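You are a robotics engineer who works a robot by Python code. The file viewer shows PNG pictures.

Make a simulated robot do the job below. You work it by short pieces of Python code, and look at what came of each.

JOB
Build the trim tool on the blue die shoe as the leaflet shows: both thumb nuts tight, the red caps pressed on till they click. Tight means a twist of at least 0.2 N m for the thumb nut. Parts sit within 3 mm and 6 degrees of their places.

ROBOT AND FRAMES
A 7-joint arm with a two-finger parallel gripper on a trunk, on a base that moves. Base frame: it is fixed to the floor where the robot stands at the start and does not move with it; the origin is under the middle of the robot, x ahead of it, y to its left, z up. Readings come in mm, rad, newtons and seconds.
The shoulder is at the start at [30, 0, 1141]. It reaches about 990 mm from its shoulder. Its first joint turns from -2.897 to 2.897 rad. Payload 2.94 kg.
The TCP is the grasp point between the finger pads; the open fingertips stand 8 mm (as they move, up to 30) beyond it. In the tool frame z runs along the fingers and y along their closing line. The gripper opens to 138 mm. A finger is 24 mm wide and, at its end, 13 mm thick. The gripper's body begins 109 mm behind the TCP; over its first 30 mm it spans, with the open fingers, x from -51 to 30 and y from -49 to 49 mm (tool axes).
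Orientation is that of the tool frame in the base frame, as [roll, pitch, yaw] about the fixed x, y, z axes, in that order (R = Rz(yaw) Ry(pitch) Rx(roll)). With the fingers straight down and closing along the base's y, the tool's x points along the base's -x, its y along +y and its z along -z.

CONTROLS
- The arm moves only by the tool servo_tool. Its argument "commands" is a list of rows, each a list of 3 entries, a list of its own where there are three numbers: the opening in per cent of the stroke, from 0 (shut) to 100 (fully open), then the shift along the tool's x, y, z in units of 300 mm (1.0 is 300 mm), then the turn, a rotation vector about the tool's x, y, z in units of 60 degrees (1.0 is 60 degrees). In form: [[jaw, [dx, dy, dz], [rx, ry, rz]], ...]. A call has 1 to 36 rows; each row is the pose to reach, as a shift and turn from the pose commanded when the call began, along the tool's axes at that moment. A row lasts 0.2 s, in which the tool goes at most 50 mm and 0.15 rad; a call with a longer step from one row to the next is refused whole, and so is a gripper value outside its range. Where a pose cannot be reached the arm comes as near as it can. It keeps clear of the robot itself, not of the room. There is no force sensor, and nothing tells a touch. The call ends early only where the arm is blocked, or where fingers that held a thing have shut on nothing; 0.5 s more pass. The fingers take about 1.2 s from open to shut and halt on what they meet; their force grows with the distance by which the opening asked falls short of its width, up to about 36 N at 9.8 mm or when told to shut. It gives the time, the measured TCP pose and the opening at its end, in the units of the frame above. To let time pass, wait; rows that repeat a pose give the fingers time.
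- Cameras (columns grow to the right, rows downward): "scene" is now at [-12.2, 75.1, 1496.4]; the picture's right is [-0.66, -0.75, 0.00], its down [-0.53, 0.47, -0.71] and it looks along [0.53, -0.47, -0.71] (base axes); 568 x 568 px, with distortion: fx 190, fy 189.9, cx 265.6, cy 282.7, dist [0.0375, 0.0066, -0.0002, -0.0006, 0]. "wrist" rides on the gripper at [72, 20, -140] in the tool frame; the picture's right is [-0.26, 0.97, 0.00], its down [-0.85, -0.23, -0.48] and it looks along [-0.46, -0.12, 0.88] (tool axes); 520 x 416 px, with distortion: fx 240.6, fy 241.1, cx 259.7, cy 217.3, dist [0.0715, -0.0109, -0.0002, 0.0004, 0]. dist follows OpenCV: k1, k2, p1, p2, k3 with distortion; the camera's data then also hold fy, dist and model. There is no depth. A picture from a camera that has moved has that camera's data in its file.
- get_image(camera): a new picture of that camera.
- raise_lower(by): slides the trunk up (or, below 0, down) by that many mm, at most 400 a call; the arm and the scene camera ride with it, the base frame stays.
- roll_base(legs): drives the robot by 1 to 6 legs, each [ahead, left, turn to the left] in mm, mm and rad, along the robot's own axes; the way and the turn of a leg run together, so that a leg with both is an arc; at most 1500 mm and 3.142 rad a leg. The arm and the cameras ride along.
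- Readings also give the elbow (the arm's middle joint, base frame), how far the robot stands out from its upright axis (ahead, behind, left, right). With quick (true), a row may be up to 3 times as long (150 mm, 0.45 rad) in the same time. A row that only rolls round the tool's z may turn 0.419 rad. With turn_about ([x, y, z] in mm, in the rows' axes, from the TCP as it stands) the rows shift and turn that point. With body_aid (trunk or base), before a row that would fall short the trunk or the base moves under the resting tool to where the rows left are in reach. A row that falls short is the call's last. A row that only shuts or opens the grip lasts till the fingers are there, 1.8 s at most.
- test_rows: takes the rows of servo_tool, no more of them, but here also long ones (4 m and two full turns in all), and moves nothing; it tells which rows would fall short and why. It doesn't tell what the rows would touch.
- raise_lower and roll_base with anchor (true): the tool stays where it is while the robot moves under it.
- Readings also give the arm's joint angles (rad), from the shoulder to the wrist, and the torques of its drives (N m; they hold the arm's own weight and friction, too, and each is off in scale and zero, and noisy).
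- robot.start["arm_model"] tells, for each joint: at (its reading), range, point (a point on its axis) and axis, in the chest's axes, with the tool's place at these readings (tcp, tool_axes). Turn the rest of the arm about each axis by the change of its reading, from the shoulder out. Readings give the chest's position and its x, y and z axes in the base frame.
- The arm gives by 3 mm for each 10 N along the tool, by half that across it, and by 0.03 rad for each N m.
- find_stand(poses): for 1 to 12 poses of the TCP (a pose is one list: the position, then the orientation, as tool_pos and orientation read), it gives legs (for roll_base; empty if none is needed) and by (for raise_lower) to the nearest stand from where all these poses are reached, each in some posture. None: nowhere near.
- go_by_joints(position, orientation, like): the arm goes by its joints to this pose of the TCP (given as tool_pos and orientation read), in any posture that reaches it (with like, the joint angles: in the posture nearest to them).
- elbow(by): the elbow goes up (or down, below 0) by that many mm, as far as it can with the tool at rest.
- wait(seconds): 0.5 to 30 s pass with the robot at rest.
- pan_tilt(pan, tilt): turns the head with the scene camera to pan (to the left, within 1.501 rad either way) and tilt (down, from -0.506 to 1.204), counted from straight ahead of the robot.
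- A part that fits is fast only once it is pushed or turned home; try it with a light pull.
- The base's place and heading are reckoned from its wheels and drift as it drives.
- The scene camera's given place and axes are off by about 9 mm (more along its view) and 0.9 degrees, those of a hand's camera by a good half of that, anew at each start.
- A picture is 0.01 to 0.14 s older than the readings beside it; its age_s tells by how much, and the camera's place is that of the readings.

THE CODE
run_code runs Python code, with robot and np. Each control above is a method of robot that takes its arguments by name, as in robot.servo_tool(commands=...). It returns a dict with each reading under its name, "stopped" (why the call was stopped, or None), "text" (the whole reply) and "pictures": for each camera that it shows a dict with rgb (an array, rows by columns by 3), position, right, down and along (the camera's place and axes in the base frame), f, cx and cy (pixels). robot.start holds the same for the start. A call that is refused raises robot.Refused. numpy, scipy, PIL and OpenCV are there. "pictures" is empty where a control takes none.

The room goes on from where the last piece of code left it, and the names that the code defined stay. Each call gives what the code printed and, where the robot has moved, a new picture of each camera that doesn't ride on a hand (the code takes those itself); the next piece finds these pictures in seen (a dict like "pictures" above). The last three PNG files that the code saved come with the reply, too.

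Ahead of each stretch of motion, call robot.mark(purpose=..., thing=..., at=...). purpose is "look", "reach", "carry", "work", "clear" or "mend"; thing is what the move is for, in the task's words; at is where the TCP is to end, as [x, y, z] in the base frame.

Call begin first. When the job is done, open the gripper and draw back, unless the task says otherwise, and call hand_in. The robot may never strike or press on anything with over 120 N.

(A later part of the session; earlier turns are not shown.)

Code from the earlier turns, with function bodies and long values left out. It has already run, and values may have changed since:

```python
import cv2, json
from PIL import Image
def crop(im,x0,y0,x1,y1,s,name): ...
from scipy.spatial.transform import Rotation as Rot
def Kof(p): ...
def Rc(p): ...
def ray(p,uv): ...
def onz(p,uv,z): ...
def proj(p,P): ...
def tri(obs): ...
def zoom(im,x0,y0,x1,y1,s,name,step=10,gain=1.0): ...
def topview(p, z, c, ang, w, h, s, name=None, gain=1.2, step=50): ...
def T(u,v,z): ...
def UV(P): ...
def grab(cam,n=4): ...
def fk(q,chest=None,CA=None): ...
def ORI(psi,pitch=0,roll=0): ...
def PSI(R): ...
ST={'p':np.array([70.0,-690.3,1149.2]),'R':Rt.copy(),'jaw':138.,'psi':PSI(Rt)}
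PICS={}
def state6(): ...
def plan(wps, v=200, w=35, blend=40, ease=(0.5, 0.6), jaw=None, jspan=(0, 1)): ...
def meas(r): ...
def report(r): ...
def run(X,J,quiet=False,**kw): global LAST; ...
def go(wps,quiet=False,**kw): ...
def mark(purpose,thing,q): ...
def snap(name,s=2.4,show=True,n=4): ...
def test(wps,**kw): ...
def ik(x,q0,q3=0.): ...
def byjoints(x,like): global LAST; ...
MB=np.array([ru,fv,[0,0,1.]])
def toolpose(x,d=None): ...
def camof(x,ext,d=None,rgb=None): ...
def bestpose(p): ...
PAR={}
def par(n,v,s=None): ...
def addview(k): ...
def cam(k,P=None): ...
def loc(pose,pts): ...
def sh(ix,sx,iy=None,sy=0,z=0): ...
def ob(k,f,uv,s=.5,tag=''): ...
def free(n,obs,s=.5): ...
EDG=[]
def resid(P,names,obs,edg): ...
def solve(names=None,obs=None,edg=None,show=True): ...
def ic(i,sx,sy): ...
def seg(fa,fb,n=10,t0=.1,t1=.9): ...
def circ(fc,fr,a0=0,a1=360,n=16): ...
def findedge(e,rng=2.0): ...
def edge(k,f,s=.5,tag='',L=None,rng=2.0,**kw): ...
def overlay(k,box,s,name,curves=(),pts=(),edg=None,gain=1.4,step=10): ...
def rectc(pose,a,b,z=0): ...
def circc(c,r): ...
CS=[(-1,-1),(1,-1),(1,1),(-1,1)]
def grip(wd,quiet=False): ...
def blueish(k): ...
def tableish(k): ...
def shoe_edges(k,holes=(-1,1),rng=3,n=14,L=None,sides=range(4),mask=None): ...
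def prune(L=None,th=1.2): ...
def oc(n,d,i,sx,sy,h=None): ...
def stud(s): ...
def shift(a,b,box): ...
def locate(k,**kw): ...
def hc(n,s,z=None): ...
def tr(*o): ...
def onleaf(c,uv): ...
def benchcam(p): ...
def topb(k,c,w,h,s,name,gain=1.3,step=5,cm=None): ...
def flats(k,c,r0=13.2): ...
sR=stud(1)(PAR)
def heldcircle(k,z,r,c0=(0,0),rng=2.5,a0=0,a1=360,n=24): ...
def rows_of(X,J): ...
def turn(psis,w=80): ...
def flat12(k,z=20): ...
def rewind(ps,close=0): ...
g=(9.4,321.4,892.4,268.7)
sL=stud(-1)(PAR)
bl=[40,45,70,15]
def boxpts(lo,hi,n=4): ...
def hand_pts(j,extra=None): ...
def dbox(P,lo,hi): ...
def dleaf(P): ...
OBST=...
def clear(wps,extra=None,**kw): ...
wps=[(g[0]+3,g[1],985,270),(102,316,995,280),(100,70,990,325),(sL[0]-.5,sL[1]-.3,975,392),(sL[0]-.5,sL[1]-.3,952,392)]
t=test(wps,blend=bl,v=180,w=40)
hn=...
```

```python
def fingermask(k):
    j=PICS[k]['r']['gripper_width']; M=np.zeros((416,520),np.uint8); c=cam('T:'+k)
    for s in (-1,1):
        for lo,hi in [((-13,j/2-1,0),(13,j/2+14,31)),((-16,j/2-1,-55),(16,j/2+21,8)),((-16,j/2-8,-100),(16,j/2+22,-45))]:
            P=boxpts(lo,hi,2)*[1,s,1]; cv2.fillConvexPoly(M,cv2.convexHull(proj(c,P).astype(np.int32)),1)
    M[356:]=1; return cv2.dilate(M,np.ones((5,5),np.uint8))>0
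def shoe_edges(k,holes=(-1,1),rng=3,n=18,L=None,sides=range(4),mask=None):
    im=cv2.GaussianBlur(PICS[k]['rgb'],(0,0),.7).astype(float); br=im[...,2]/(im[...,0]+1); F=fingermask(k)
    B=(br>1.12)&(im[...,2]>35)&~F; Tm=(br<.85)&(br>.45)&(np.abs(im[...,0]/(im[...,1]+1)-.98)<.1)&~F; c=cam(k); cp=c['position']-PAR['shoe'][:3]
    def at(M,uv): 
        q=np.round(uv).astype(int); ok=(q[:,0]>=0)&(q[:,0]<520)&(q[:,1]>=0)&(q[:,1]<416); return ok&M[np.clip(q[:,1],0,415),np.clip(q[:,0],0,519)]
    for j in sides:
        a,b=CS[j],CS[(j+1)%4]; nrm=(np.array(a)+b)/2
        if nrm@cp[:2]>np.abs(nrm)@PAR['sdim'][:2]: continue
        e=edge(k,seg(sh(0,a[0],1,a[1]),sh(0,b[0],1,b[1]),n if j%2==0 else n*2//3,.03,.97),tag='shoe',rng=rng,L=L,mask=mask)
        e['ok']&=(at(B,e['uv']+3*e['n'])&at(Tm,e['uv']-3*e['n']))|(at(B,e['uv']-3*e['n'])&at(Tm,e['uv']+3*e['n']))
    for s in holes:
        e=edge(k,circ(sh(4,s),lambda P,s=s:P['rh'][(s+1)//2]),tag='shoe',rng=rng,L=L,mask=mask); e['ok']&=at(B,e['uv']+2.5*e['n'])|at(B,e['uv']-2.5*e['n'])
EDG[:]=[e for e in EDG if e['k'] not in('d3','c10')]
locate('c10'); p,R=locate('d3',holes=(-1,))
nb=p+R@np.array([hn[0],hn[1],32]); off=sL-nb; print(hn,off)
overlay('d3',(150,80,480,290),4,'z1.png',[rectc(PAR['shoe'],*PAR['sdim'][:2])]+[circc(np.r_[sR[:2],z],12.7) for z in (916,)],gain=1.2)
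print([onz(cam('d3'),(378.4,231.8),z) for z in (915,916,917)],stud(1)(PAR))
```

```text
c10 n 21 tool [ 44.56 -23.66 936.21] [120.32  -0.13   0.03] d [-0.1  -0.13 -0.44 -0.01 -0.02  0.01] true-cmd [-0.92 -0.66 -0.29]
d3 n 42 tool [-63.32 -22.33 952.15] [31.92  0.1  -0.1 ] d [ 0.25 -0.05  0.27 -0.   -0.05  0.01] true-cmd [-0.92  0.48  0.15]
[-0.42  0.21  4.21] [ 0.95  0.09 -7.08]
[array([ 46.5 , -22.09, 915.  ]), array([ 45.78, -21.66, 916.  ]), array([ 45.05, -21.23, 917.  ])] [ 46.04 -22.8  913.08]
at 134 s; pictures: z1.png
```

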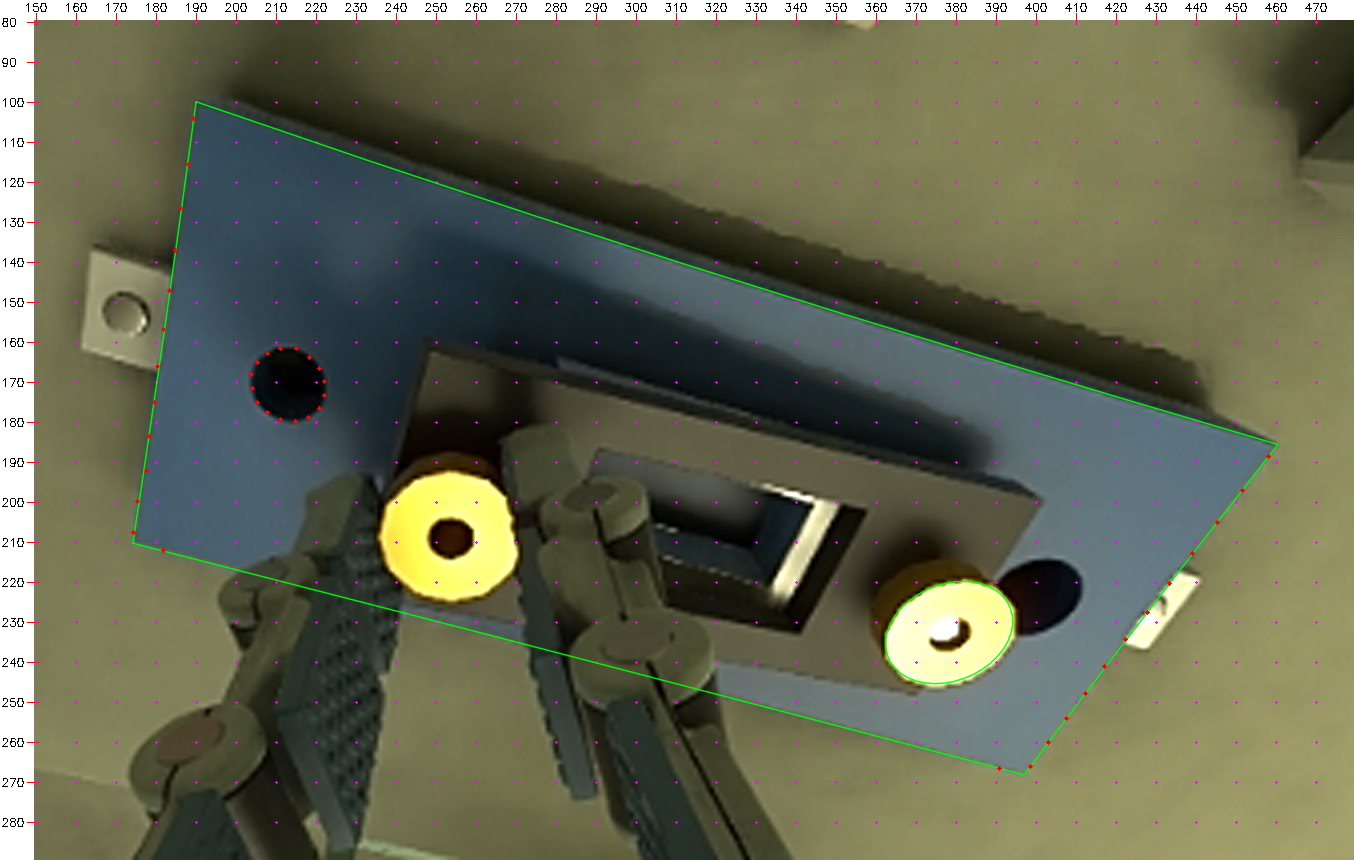

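```python
x=state6(); tgt=x[:2]+off[:2]*.9
go([(*tgt,948,392),(*tgt,936.8,392)],v=20,blend=1); snap('d4',show=False); p,R=locate('d4',holes=(-1,))
zoom(PICS['d4']['rgb'],200,160,310,250,6,'z1.png',10,1.1)
if p[2]<941.5:
    mark('work','thumb nut',(*tgt,936))
    turn([44],w=90); snap('d5',show=False); p,R=locate('d5',holes=(-1,)); flat12('d5',18)
    zoom(PICS['d5']['rgb'],200,160,310,250,6,'z2.png',10,1.1); report(LAST)
```

```text
t 135.9 stopped None jaw 25.0 
 cmd  [-61.54 -22.73 936.8  392.     0.     0.  ] 
 meas [-62.04 -22.39 943.4   31.87   0.     0.21] 
 fk   [-61.75 -24.12 943.46  31.75  -0.1    0.21] 
 q [0.304, 0.36, 1.009, 2.344, -0.501, 0.661, -2.618] tau [0.19, -6.1, 1.15, -0.6, -0.16, 0.23, 0.06] 
 chest [67.8, -359.6, 1141.9] elbow [ 141.3  -148.02 1472.  ]
d4 n 43 tool [-62.63 -22.37 943.12] [31.76 -0.09  0.2 ] d [-0.17  0.64 -0.26  0.01 -0.   -0.02] true-cmd [-1.09  0.37  6.32]
at 136 s; pictures: scene, z1.png
```

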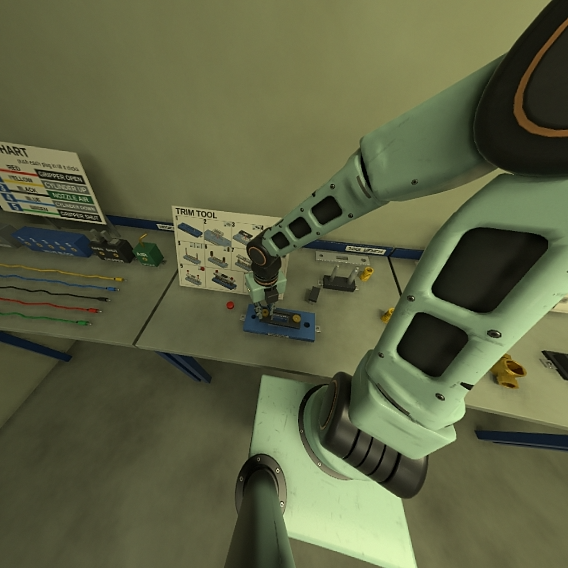

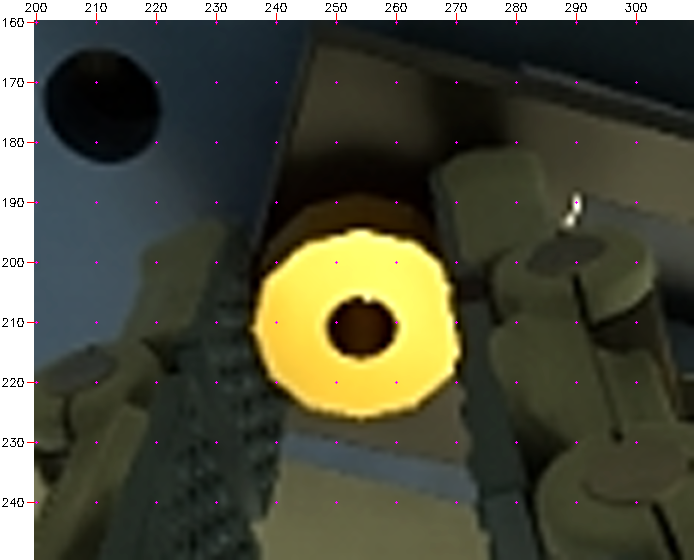

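```python
def fitnut(k,init=(0,0,18,0),show=True):
    par('hn',init,[3,1,3,8])
    def cc(h,r,a0=0,a1=360,n=36):
        a=np.radians(np.linspace(a0,a1,n,endpoint=False))
        return lambda P,dt=0: P['hn'][:3]+np.stack([r*np.cos(a+dt),r*np.sin(a+dt),h+0*a],1)@Rot.from_euler('y',P['hn'][3],degrees=True).as_matrix().T
    for g_ in (2.5,1.2,1.0):
        L=[]; edge('T:'+k,cc(0,12.75),L=L,rng=g_,w=.5); edge('T:'+k,cc(0,4.22,n=18),L=L,rng=g_,w=.5); edge('T:'+k,cc(9.5,12.7,-20,60,14),L=L,rng=g_,w=.7,thr=2)
        solve(['hn'],[],L,show=show and g_==1.0)
    return PAR['hn'].copy(),L,[cc(0,12.75)(PAR),cc(9.5,12.7)(PAR),cc(0,4.2)(PAR)]
for i,k in enumerate(['c4','d3','d4']):
    h,L,cv=fitnut(k); p,R=toolpose(PICS[k]['x'],PAR['d_'+k]); s=R.T@(stud(1 if k=='c4' else -1)(PAR)-p)
    print(k,'bottom of nut in hand',h[:3]+14*np.array([np.sin(np.radians(h[3])),0,1]),'stud top in hand',s)
    overlay('T:'+k,(225,175,285,235),12,'z%d.png'%(i+1),cv+[circc(s,3.4)],edg=L,gain=2.0)
```

```text
rms 0.403
  hn [ 0.21  0.32 17.53  0.73] +- [0.32 0.14 0.74 0.93]
c4 bottom of nut in hand [ 0.39  0.32 31.53] stud top in hand [ 0.04  0.3  27.33]
rms 0.384
  hn [ 0.1   0.36 16.94  0.62] +- [0.32 0.14 0.74 0.92]
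d3 bottom of nut in hand [ 0.25  0.36 30.94] stud top in hand [-0.84  1.04 39.08]
rms 0.413
  hn [-0.39  0.49 15.2   4.41] +- [0.34 0.15 0.78 0.9 ]
d4 bottom of nut in hand [ 0.68  0.49 29.2 ] stud top in hand [-0.56  0.66 30.04]
at 136 s; pictures: z1.png, z2.png, z3.png
```

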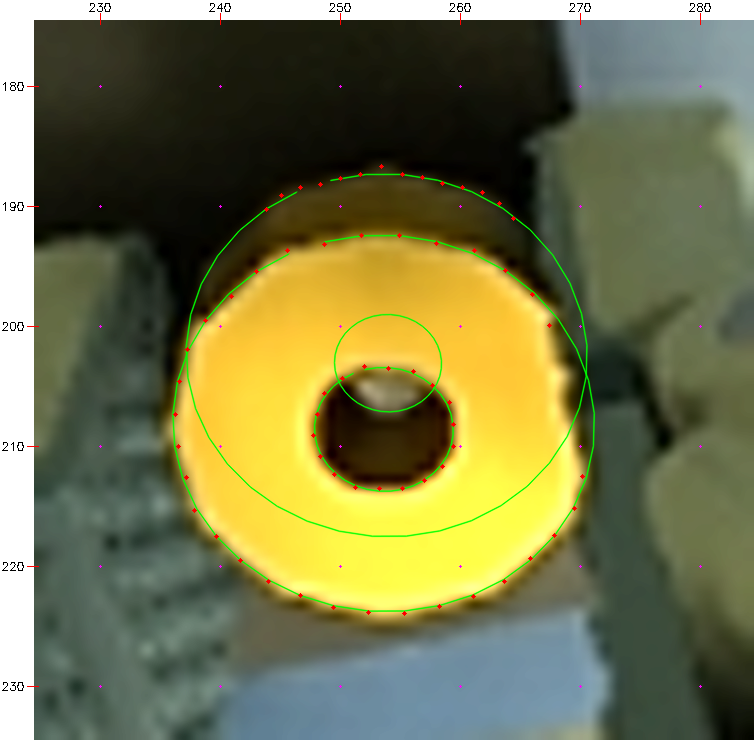

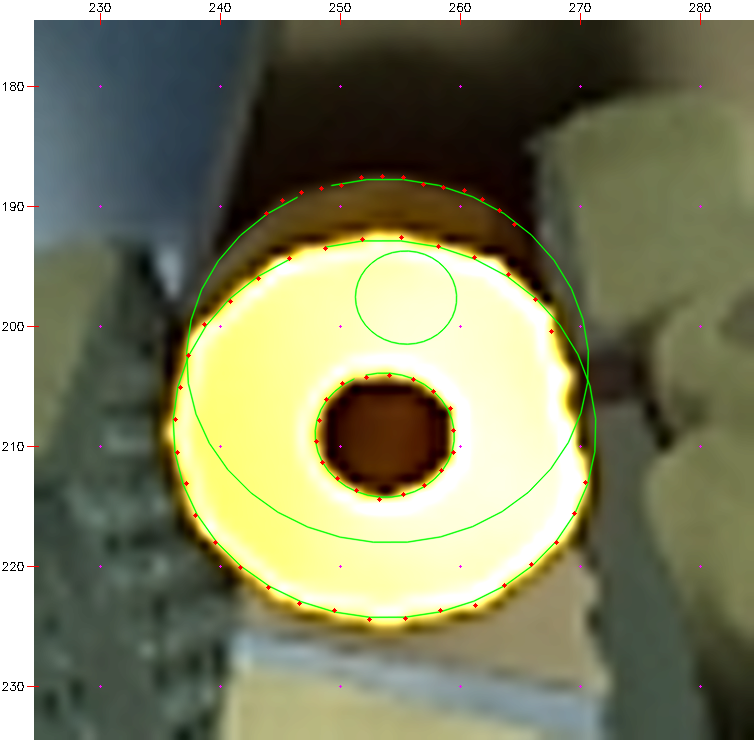

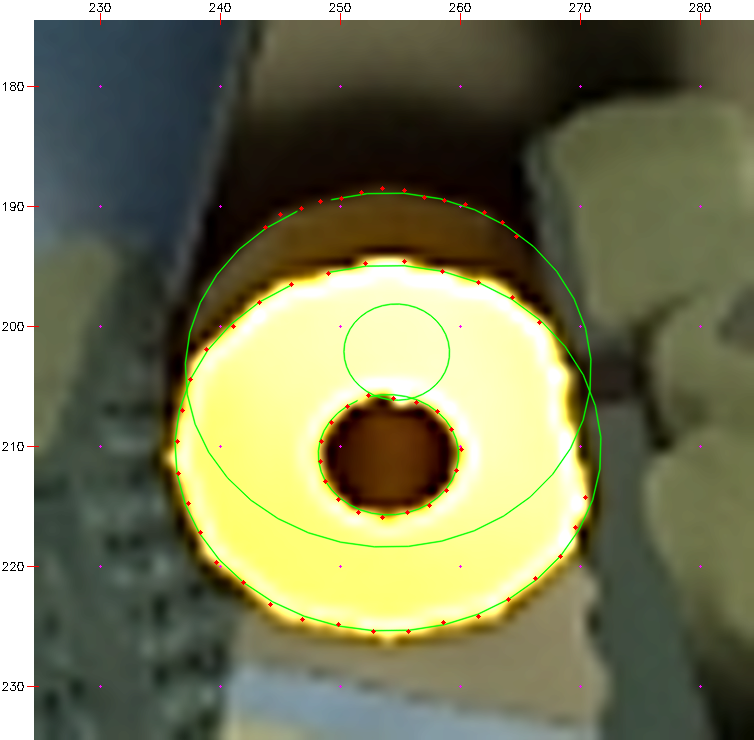

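```python
def montage(items,name,s=12,h=11,gain=1.2):
    T_=[]
    for k,cv,cen in items:
        c=cam(k); q=proj(c,cen)[0].round().astype(int)
        if not(h<=q[0]<520-h and h<=q[1]<416-h): continue
        x0,y0=q-h; im=np.clip(cv2.resize(c['rgb'][y0:y0+2*h,x0:x0+2*h],None,fx=s,fy=s,interpolation=cv2.INTER_CUBIC)*float(gain),0,255).astype(np.uint8)
        for C_ in cv: cv2.polylines(im,[(((proj(c,C_)-[x0,y0]+.5)*s-.5)*16).astype(np.int32)],False,(255,0,0),1,cv2.LINE_AA,4)
        cv2.putText(im,k,(3,14),0,.5,(255,255,255),1); T_.append(im)
    while len(T_)%5: T_.append(T_[0]*0)
    Image.fromarray(np.vstack([np.hstack(T_[i:i+5]) for i in range(0,len(T_),5)])).save(name)
sL=stud(-1)(PAR)
montage([(k,[circc(sL,3.4),circc(sL-[0,0,11],4)],sL-[0,0,3]) for k in ['a2','a6','a7','b4','c3','c4','c5','c7','c9','c6','a1']],'z1.png')
overlay('d4',(150,80,480,290),4.5,'z2.png',[rectc(PAR['shoe'],*PAR['sdim'][:2])]+[circc(np.r_[sR[:2],916],r_) for r_ in (12.7,4.2)],pts=[PAR['scrL']],gain=1.3)
zoom(PICS['d4']['rgb'],240,198,268,222,30,'z3.png',2,1.0)
```

```text
at 136 s; pictures: z1.png, z2.png, z3.png
```

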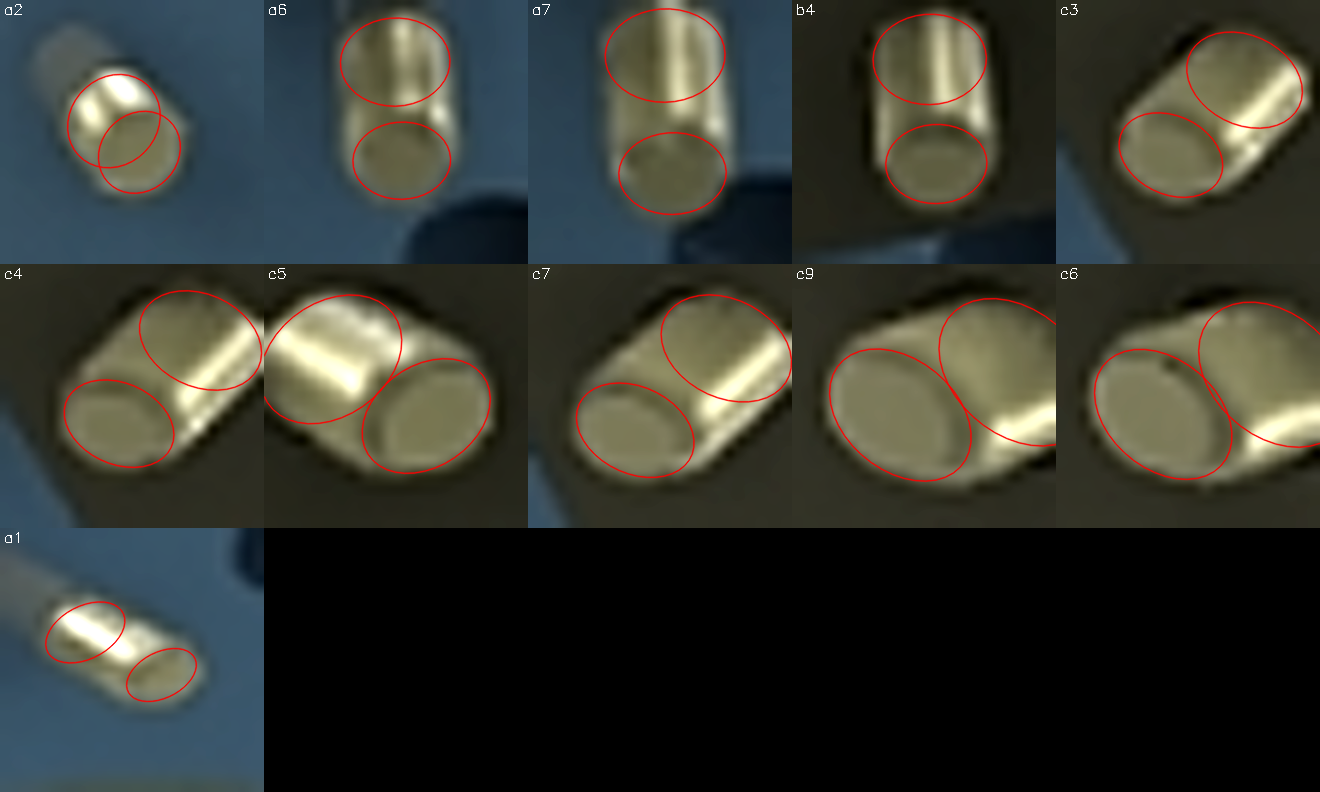

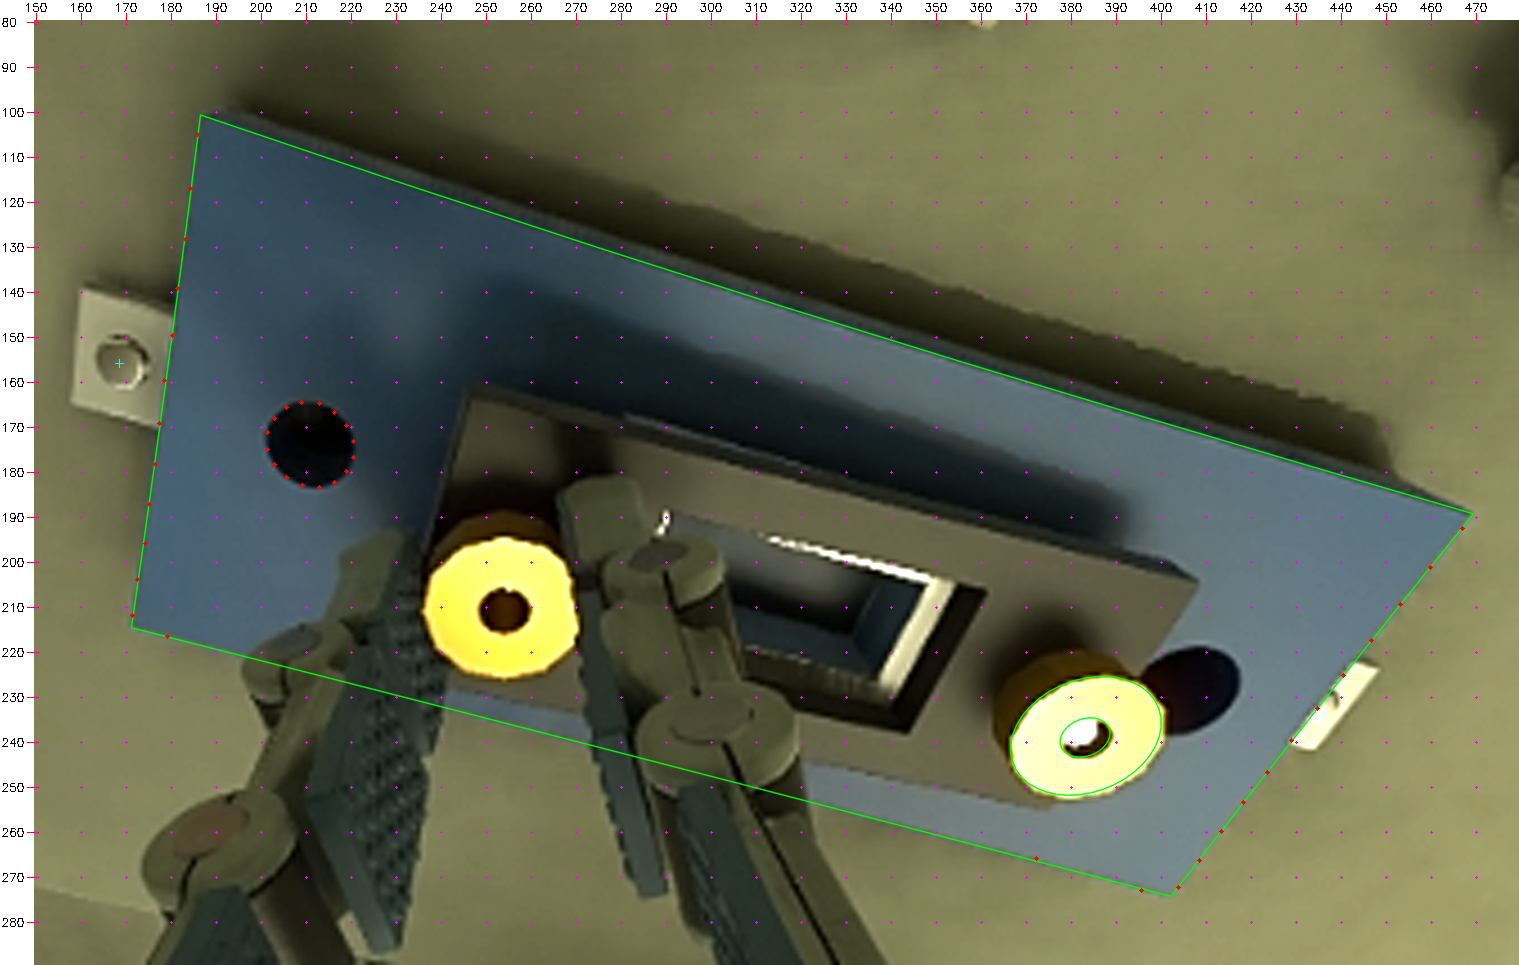

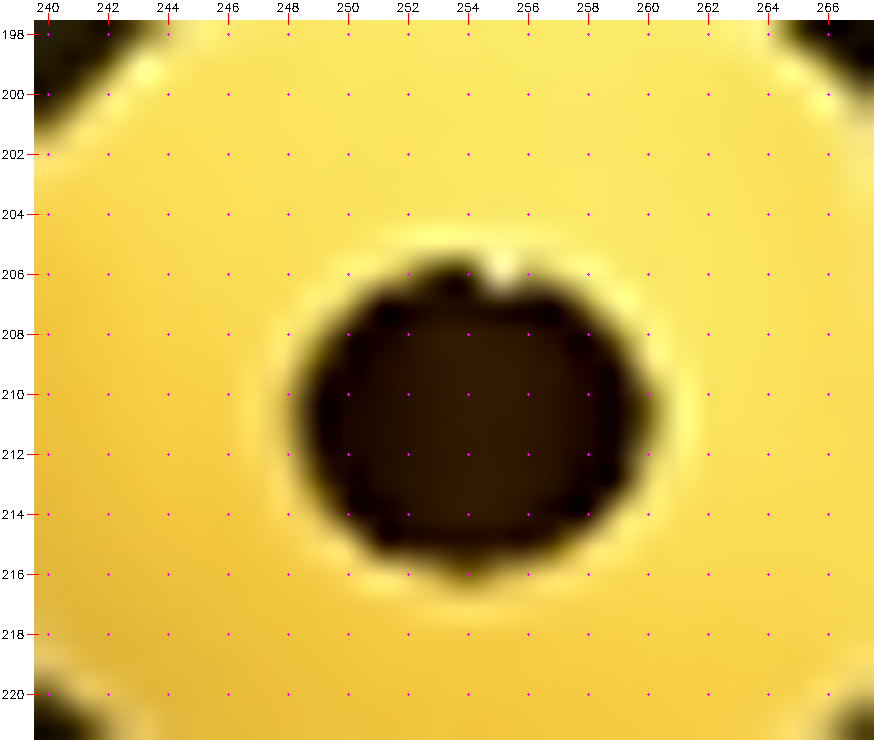

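```python
def pose_for(Pw,h,psi,pitch=0,roll=0):
    # commanded pose that puts the hand point h at the bench point Pw
    R=MB@ORI(psi,pitch,roll); return (*(np.array(Pw)-R@np.array(h)),psi,pitch,roll)
hb=np.array([-0.06,0.29,30.4]); bias=np.array([-0.95,0.45,0.1])
x=pose_for(sL+[0,0,2]-bias,hb,392,3.5); print(x,(MB@ORI(*x[3:]))@np.array([np.sin(np.radians(3.8)),0,1]))
mark('mend','thumb nut',x)
go([x],v=20,w=10); snap('d5',show=False); p,R=locate('d5',holes=(-1,)); h,L,cv=fitnut('d5'); s=R.T@(sL-p); print('stud in hand',s,'world off',sL-(p+R@hb))
overlay('T:d5',(225,175,285,235),12,'z1.png',cv+[circc(s,3.)],edg=L,gain=1.5)
```

```text
(np.float64(-62.202538746363174), np.float64(-21.488345957762913), np.float64(945.3153038425896), 392, 3.5, 0) [-0.  0. -1.]
t 136.9 stopped None jaw 25.0 
 cmd  [-62.2  -21.49 945.32 392.     3.5    0.  ] 
 meas [-60.72 -21.52 945.2   31.87   3.21   0.03] 
 fk   [-61.35 -21.46 944.56  31.85   3.18  -0.05] 
 q [0.283, 0.396, 1.002, 2.295, -0.49, 0.745, -2.628] tau [-0.07, -13.62, 2.81, -4.69, 0.08, 0.27, 0.09] 
 chest [70.6, -360.4, 1140.7] elbow [ 140.66 -141.67 1466.3 ]
d5 n 43 tool [-62.22 -21.39 944.77] [31.81  3.2  -0.03] d [-0.63  0.34  0.04  0.01 -0.01 -0.04] true-cmd [-0.02  0.1  -0.55]
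rms 0.445
  hn [-0.4   0.48 15.06  4.24] +- [0.35 0.15 0.79 0.91]
stud in hand [ 0.64 -0.33 31.71] world off [-0.86  0.21 -1.35]
at 137 s; pictures: scene, z1.png
```

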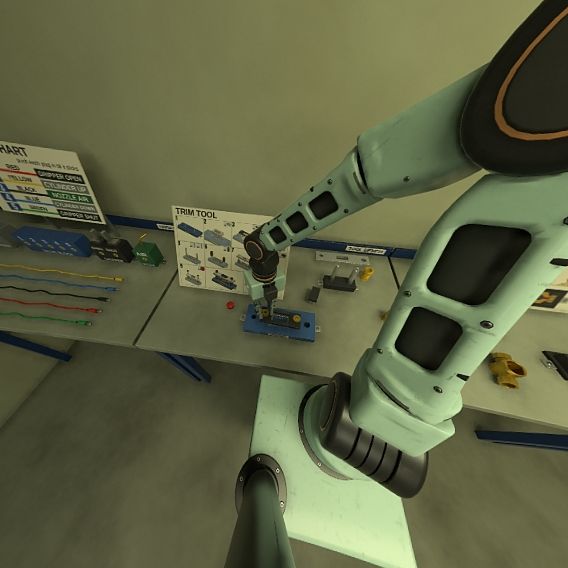

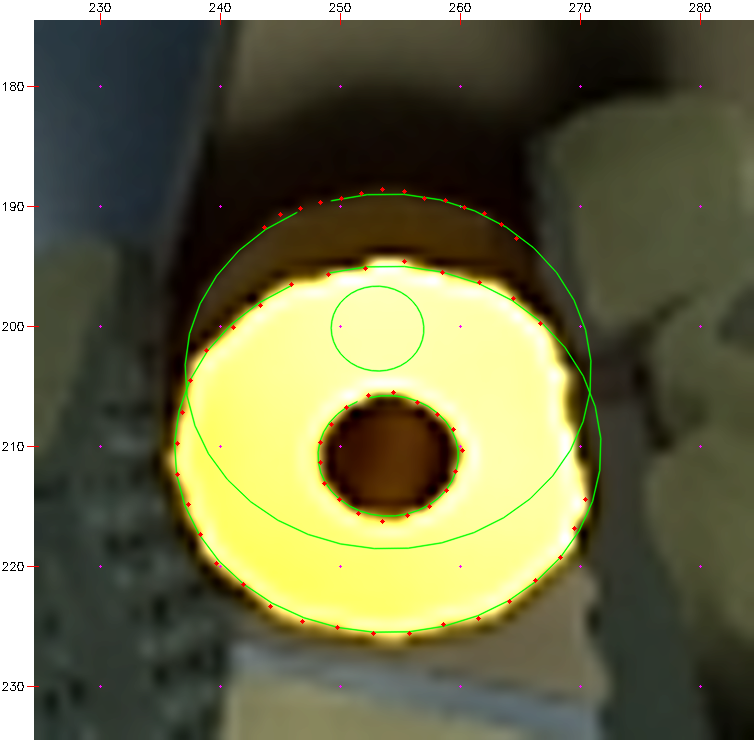

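```python
x=state6(); x[:2]+=[-.86,.21]
go([(*x[:2],945.2,*x[3:]),(*x[:2],941,*x[3:])],v=6,blend=.1); snap('d6',show=False); p,R=locate('d6',holes=(-1,)); h,L,cv=fitnut('d6'); s=R.T@(sL-p); print('stud in hand',s,'world off',sL-(p+R@hb))
overlay('T:d6',(225,175,285,235),12,'z1.png',cv+[circc(s,3.)],edg=L,gain=1.5)
```

```text
t 138.6 stopped None jaw 25.0 
 cmd  [-63.06 -21.28 941.   392.     3.5    0.  ] 
 meas [-61.95 -21.54 942.2   31.82   3.15  -0.03] 
 fk   [-62.36 -20.28 941.73  31.86   3.06   0.03] 
 q [0.272, 0.407, 0.991, 2.293, -0.503, 0.738, -2.618] tau [-0.5, -12.12, 2.49, -3.78, -0.06, 0.01, 0.1] 
 chest [70.3, -360.5, 1140.9] elbow [ 141.03 -133.3  1463.4 ]
d6 n 43 tool [-62.99 -20.85 942.02] [31.83  3.12 -0.  ] d [-0.63 -0.05  0.12 -0.01 -0.    0.  ] true-cmd [0.07 0.43 1.02]
rms 0.489
  hn [-0.47  0.45 15.09  4.45] +- [0.35 0.15 0.79 0.9 ]
stud in hand [-0.41  0.05 29.01] world off [-0.06 -0.36  1.41]
at 139 s; pictures: scene, z1.png
```

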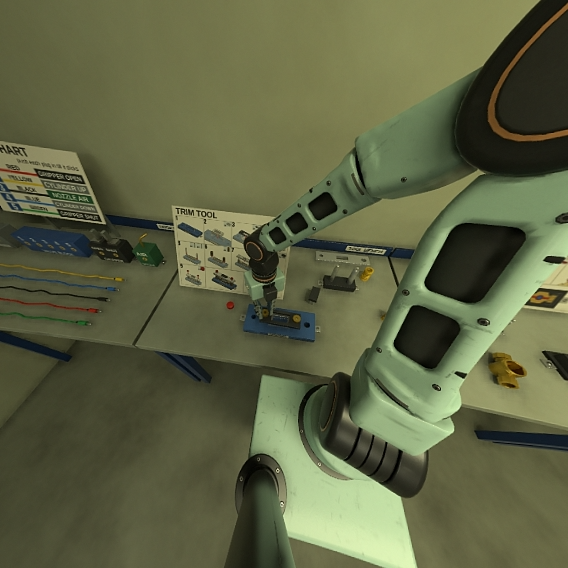

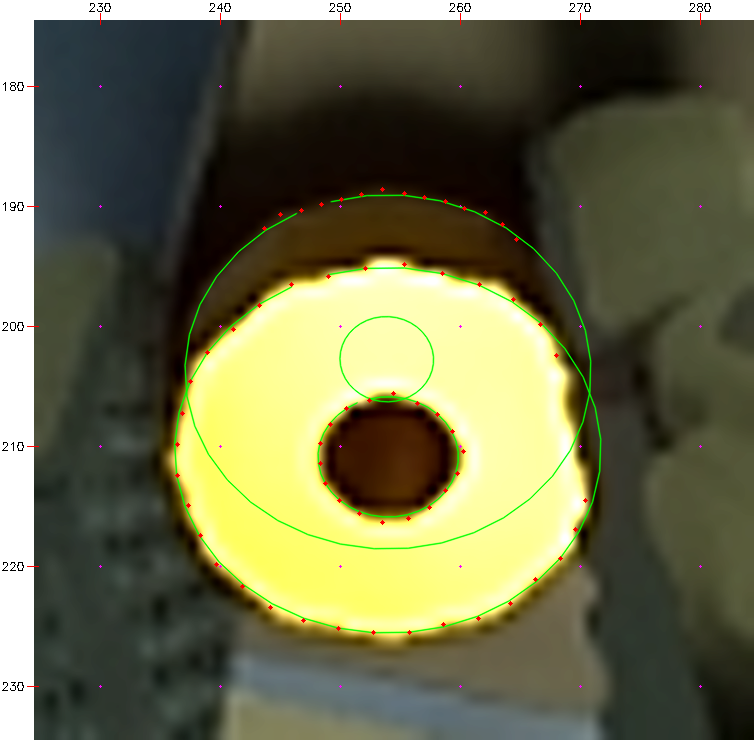

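```python
x=state6(); c=x.copy(); c[:3]+=[-.06,-.45,-1.0]
X=[c+np.r_[0.6*np.sin(a),-0.6*np.cos(a),0,0,0,0] for a in np.radians([0,0,60,120,180,240,300])]+[c]
run(np.array(X),np.zeros(len(X))); snap('d7',show=False); p,R=locate('d7',holes=(-1,)); h,L,cv=fitnut('d7'); s=R.T@(sL-p); print('stud in hand',s,'world off',sL-(p+R@hb))
overlay('T:d7',(225,175,285,235),12,'z1.png',cv+[circc(s,3.)],edg=L,gain=1.5)
```

```text
t 140.4 stopped None jaw 25.0 
 cmd  [-63.12 -21.73 940.   392.     3.5    0.  ] 
 meas [-62.55 -22.42 940.9   31.82   3.21   0.03] 
 fk   [-62.65 -20.86 940.68  31.84   3.17  -0.  ] 
 q [0.267, 0.41, 0.988, 2.293, -0.506, 0.738, -2.613] tau [0.76, -13.14, 2.76, -3.6, 0.1, 0.01, 0.05] 
 chest [70.3, -360.5, 1140.8] elbow [ 141.17 -131.5  1464.4 ]
d7 n 42 tool [-63.5  -21.03 940.99] [31.76  3.19 -0.01] d [-0.39  0.28  0.2   0.01 -0.03 -0.03] true-cmd [-0.38  0.69  0.99]
rms 0.483
  hn [-0.5   0.45 15.14  4.32] +- [0.35 0.15 0.79 0.9 ]
stud in hand [-0.55  0.59 27.98] world off [ 0.44 -0.14  2.44]
at 140 s; pictures: scene, z1.png
```

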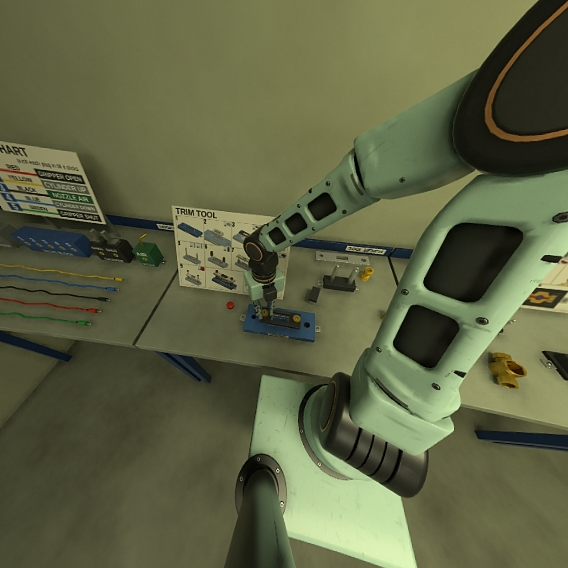

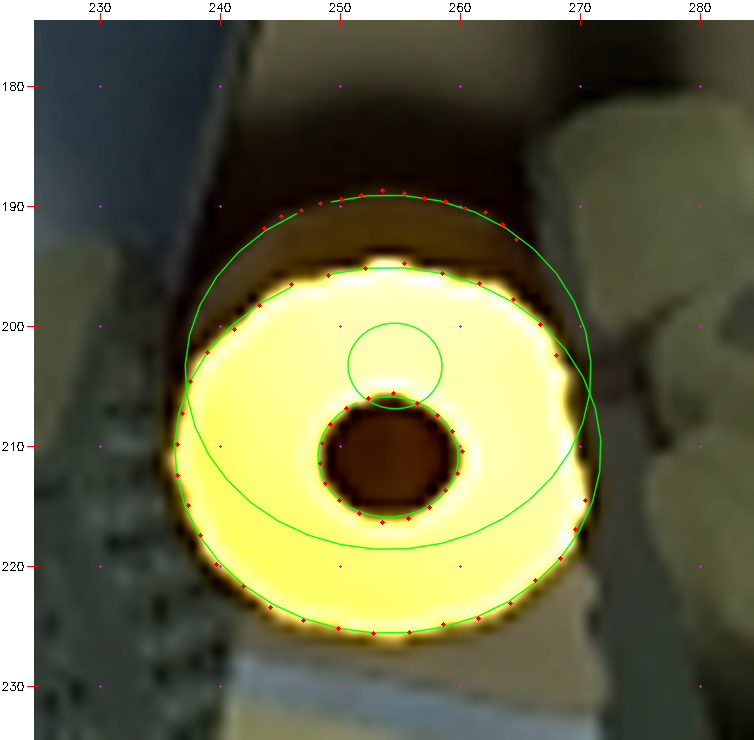

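```python
x=state6(); x[:3]+=[.25,-.1,-3.2]
go([x],v=6); snap('d8',show=False); p,R=locate('d8',holes=(-1,)); h,L,cv=fitnut('d8'); s=R.T@(sL-p); print('stud in hand',s,'world off',sL-(p+R@hb))
overlay('T:d8',(225,175,285,235),12,'z1.png',cv+[circc(s,3.)],edg=L,gain=1.5)
```

```text
t 141.7 stopped None jaw 25.0 
 cmd  [-62.87 -21.83 936.8  392.     3.5    0.  ] 
 meas [-62.68 -21.94 937.9   31.76   2.98   0.03] 
 fk   [-61.96 -20.74 938.94  31.71   3.01  -0.02] 
 q [0.264, 0.412, 0.983, 2.297, -0.513, 0.73, -2.606] tau [0.26, -11.48, 2.86, -2.86, 0.32, 0.01, 0.06] 
 chest [70.2, -360.7, 1140.9] elbow [ 139.89 -129.77 1463.6 ]
d8 n 45 tool [-62.79 -20.92 939.29] [31.69  3.04 -0.06] d [-0.33 -0.11  1.04 -0.01 -0.05 -0.02] true-cmd [0.08 0.9  2.49]
rms 0.407
  hn [-0.64  0.36 14.36  4.52] +- [0.34 0.15 0.77 0.9 ]
stud in hand [-0.43 -0.09 26.27] world off [-0.25 -0.33  4.14]
at 142 s; pictures: scene, z1.png
```

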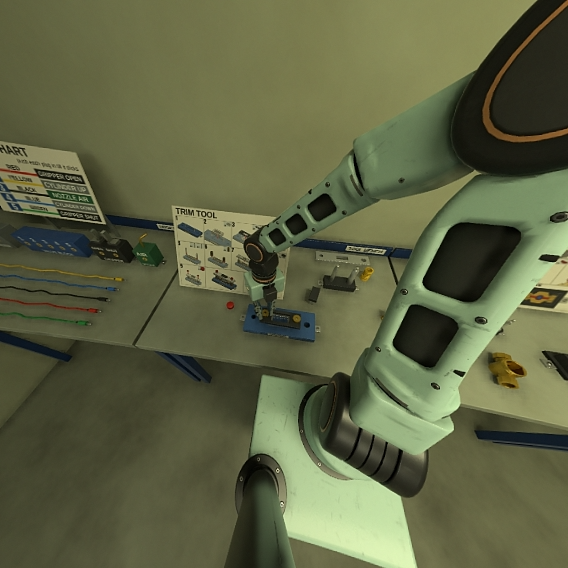

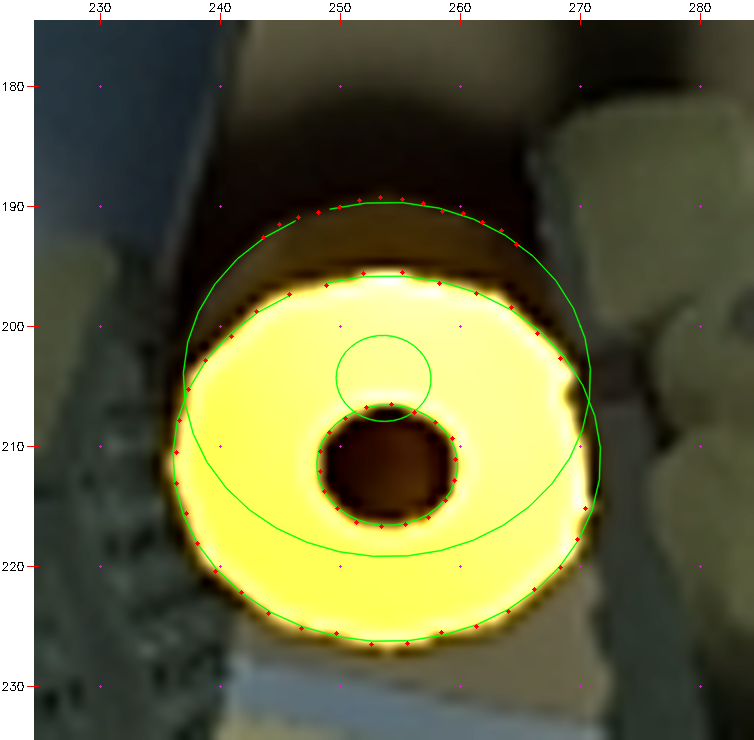

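```python
def strip_(ks,box,s,name,gam=0.6):
    x0,y0,x1,y1=box; T_=[]
    for k in ks:
        im=cv2.resize(PICS[k]['rgb'][y0:y1,x0:x1],None,fx=s,fy=s,interpolation=cv2.INTER_CUBIC); im=((im/255.)**gam*255).astype(np.uint8); cv2.putText(im,k,(3,14),0,.5,(255,0,0),1); T_.append(im)
    while len(T_)%3: T_.append(T_[0]*0)
    Image.fromarray(np.vstack([np.hstack(T_[i:i+3]) for i in range(0,len(T_),3)])).save(name)
strip_(['c4','c6','d4','d6','d7','d8'],(243,200,265,220),20,'z1.png',.5)
strip_(['c6','d3','d4','d5','d7','d8'],(195,170,315,290),4.3,'z2.png',.7)
for k in ['d4','d5','d6','d7','d8']: print(k,shift(PICS['d3']['rgb'],PICS[k]['rgb'],(278,194,302,212))[0],shift(PICS['d3']['rgb'],PICS[k]['rgb'],(198,213,218,228))[0])
```

```text
d4 [-0.19  0.14] [ 0.15 -0.06]
d5 [-0.16  0.13] [0.13 0.01]
d6 [-0.19  0.15] [ 0.19 -0.04]
d7 [-0.19  0.14] [ 0.17 -0.03]
d8 [ 0.15 -0.04] [-0.18 -0.09]
at 142 s; pictures: z1.png, z2.png
```

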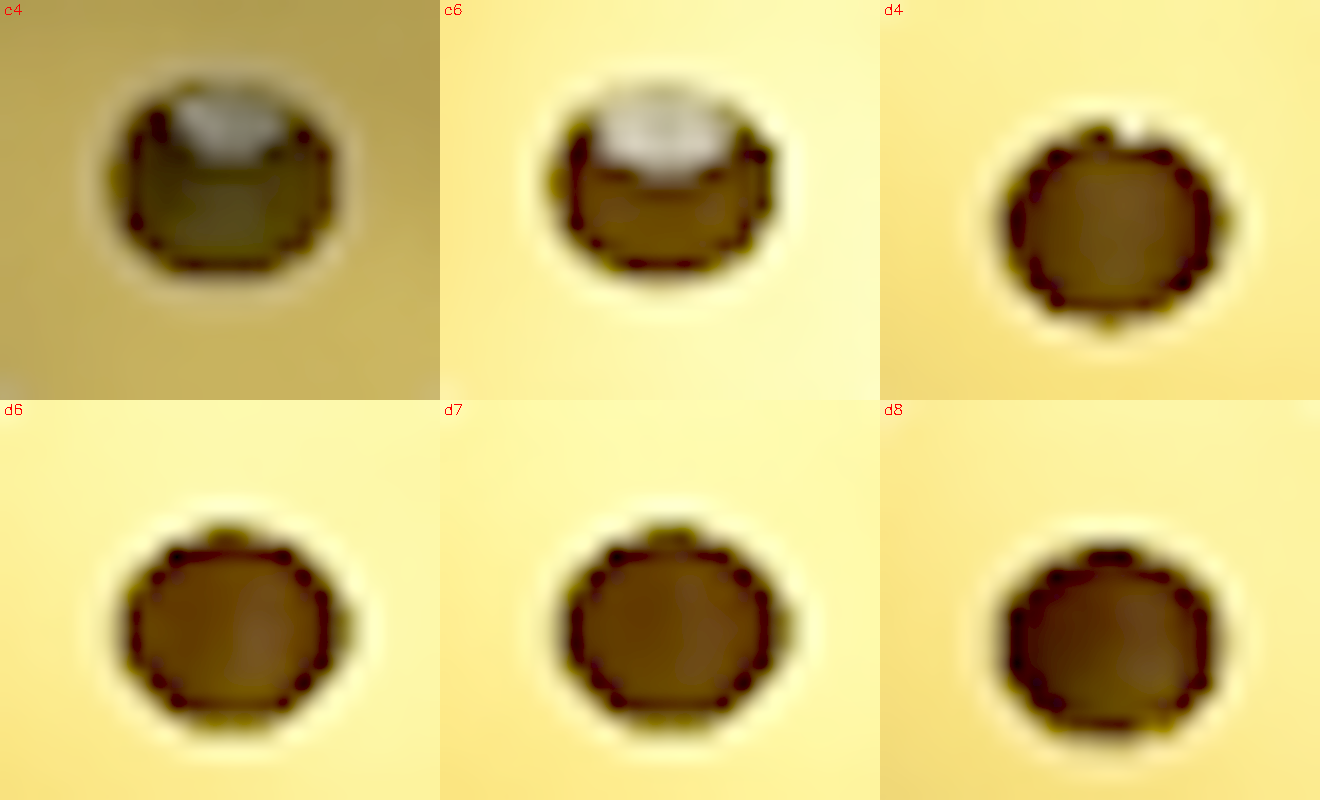

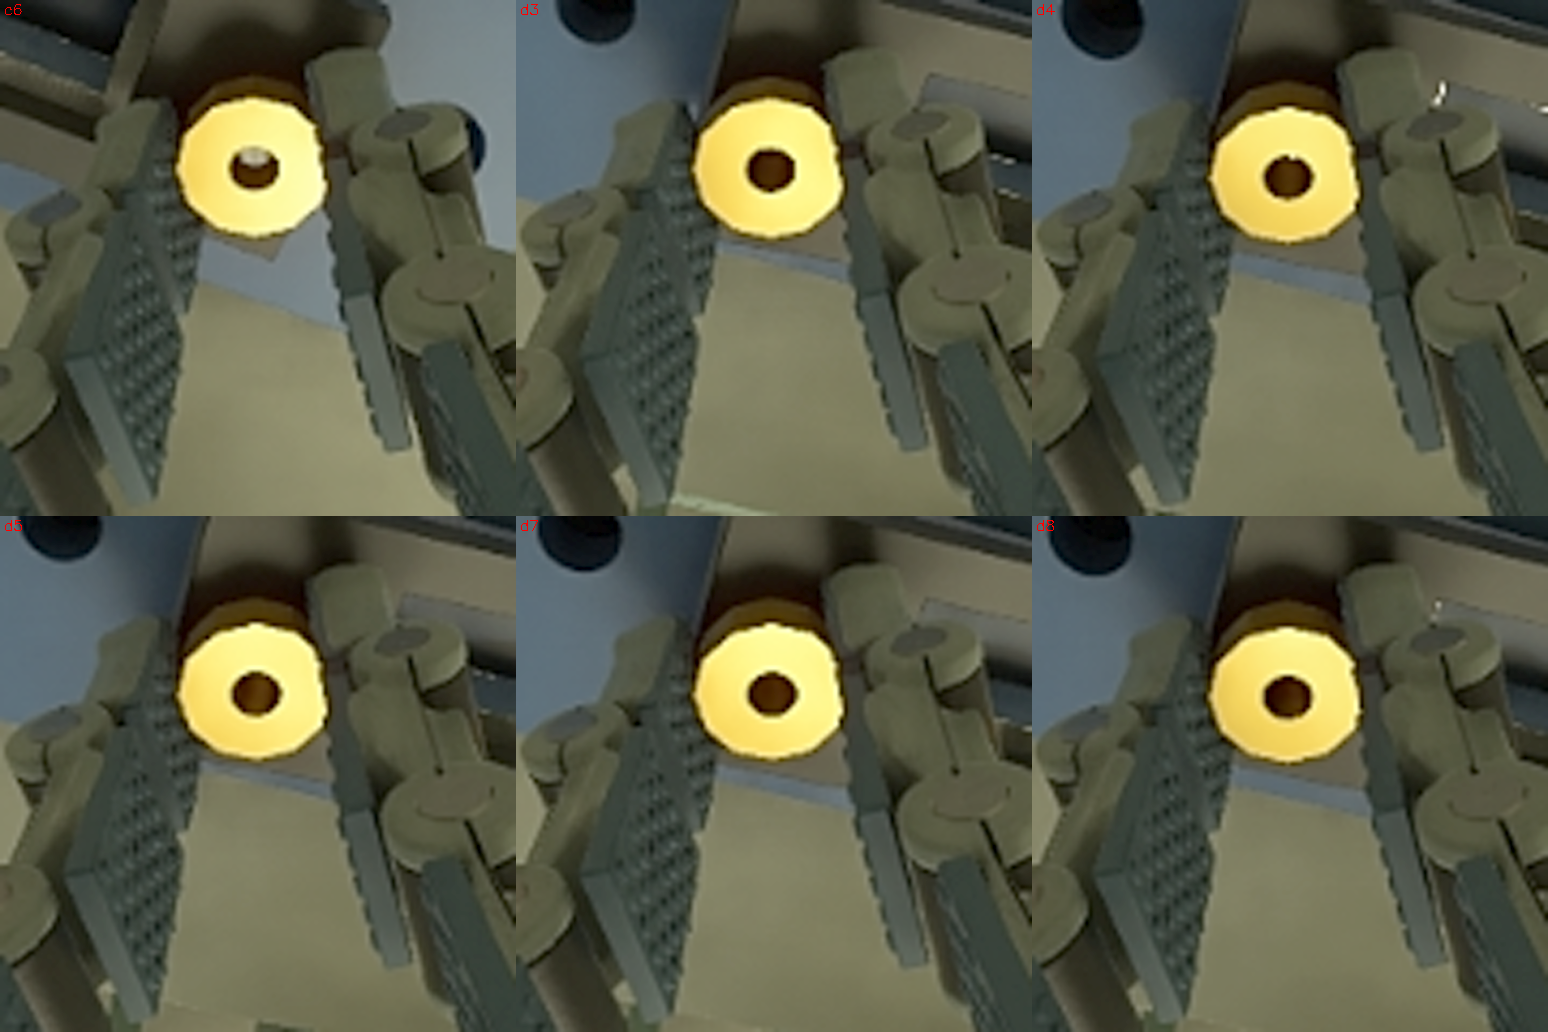

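```python
print(fitnut('c6',show=False)[0])
hb=np.array([0.1,0.2,29.3]); p,R=toolpose(state6()); Pw=p+R@hb; print(Pw-sL)
mark('work','thumb nut',(Pw[0],Pw[1],936))
X,J=plan([(*state6()[:3],272,3.6,0)],w=40,ease=(.3,.3)); X=np.array([pose_for(Pw,hb,*x[3:]) for x in X])
run(X,J); snap('d9',show=False); p,R=locate('d9',holes=(-1,)); h,L,cv=fitnut('d9',(-.6,.3,15.5,4)); s=R.T@(sL-p); print('stud in hand',s,'nut top',p+R@h[:3]-sL)
overlay('T:d9',(225,175,285,235),12,'z1.png',cv+[circc(s,3.)],edg=L,gain=1.5)
```

```text
[ 0.27  0.31 17.14  0.81]
[ 0.08 -0.65 -5.53]
t 145.5 stopped None jaw 25.0 
 cmd  [-60.08 -22.89 936.8  272.     3.6    0.  ] 
 meas [-60.44 -23.73 942.3  272.24   3.95   0.09] 
 fk   [-60.75 -24.22 943.24 272.37   3.98   0.13] 
 q [-0.037, 0.218, 0.557, 2.379, -0.108, 0.543, -0.944] tau [1.04, -7.03, 0.21, -2.45, -0.27, -0.45, 0.24] 
 chest [68.6, -359.4, 1141.9] elbow [ 103.68 -188.47 1485.9 ]
d9 n 23 tool [-60.4  -23.25 942.66] [272.36   3.96   0.13] d [ 0.06  0.5   0.08  0.02 -0.02  0.07] true-cmd [-0.32 -0.35  5.87]
rms 0.423
  hn [-0.76  0.33 14.79  4.31] +- [0.35 0.15 0.79 0.89]
stud in hand [ 0.59 -0.73 29.62] nut top [-0.28 -1.11 14.89]
at 145 s; pictures: scene, z1.png
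```

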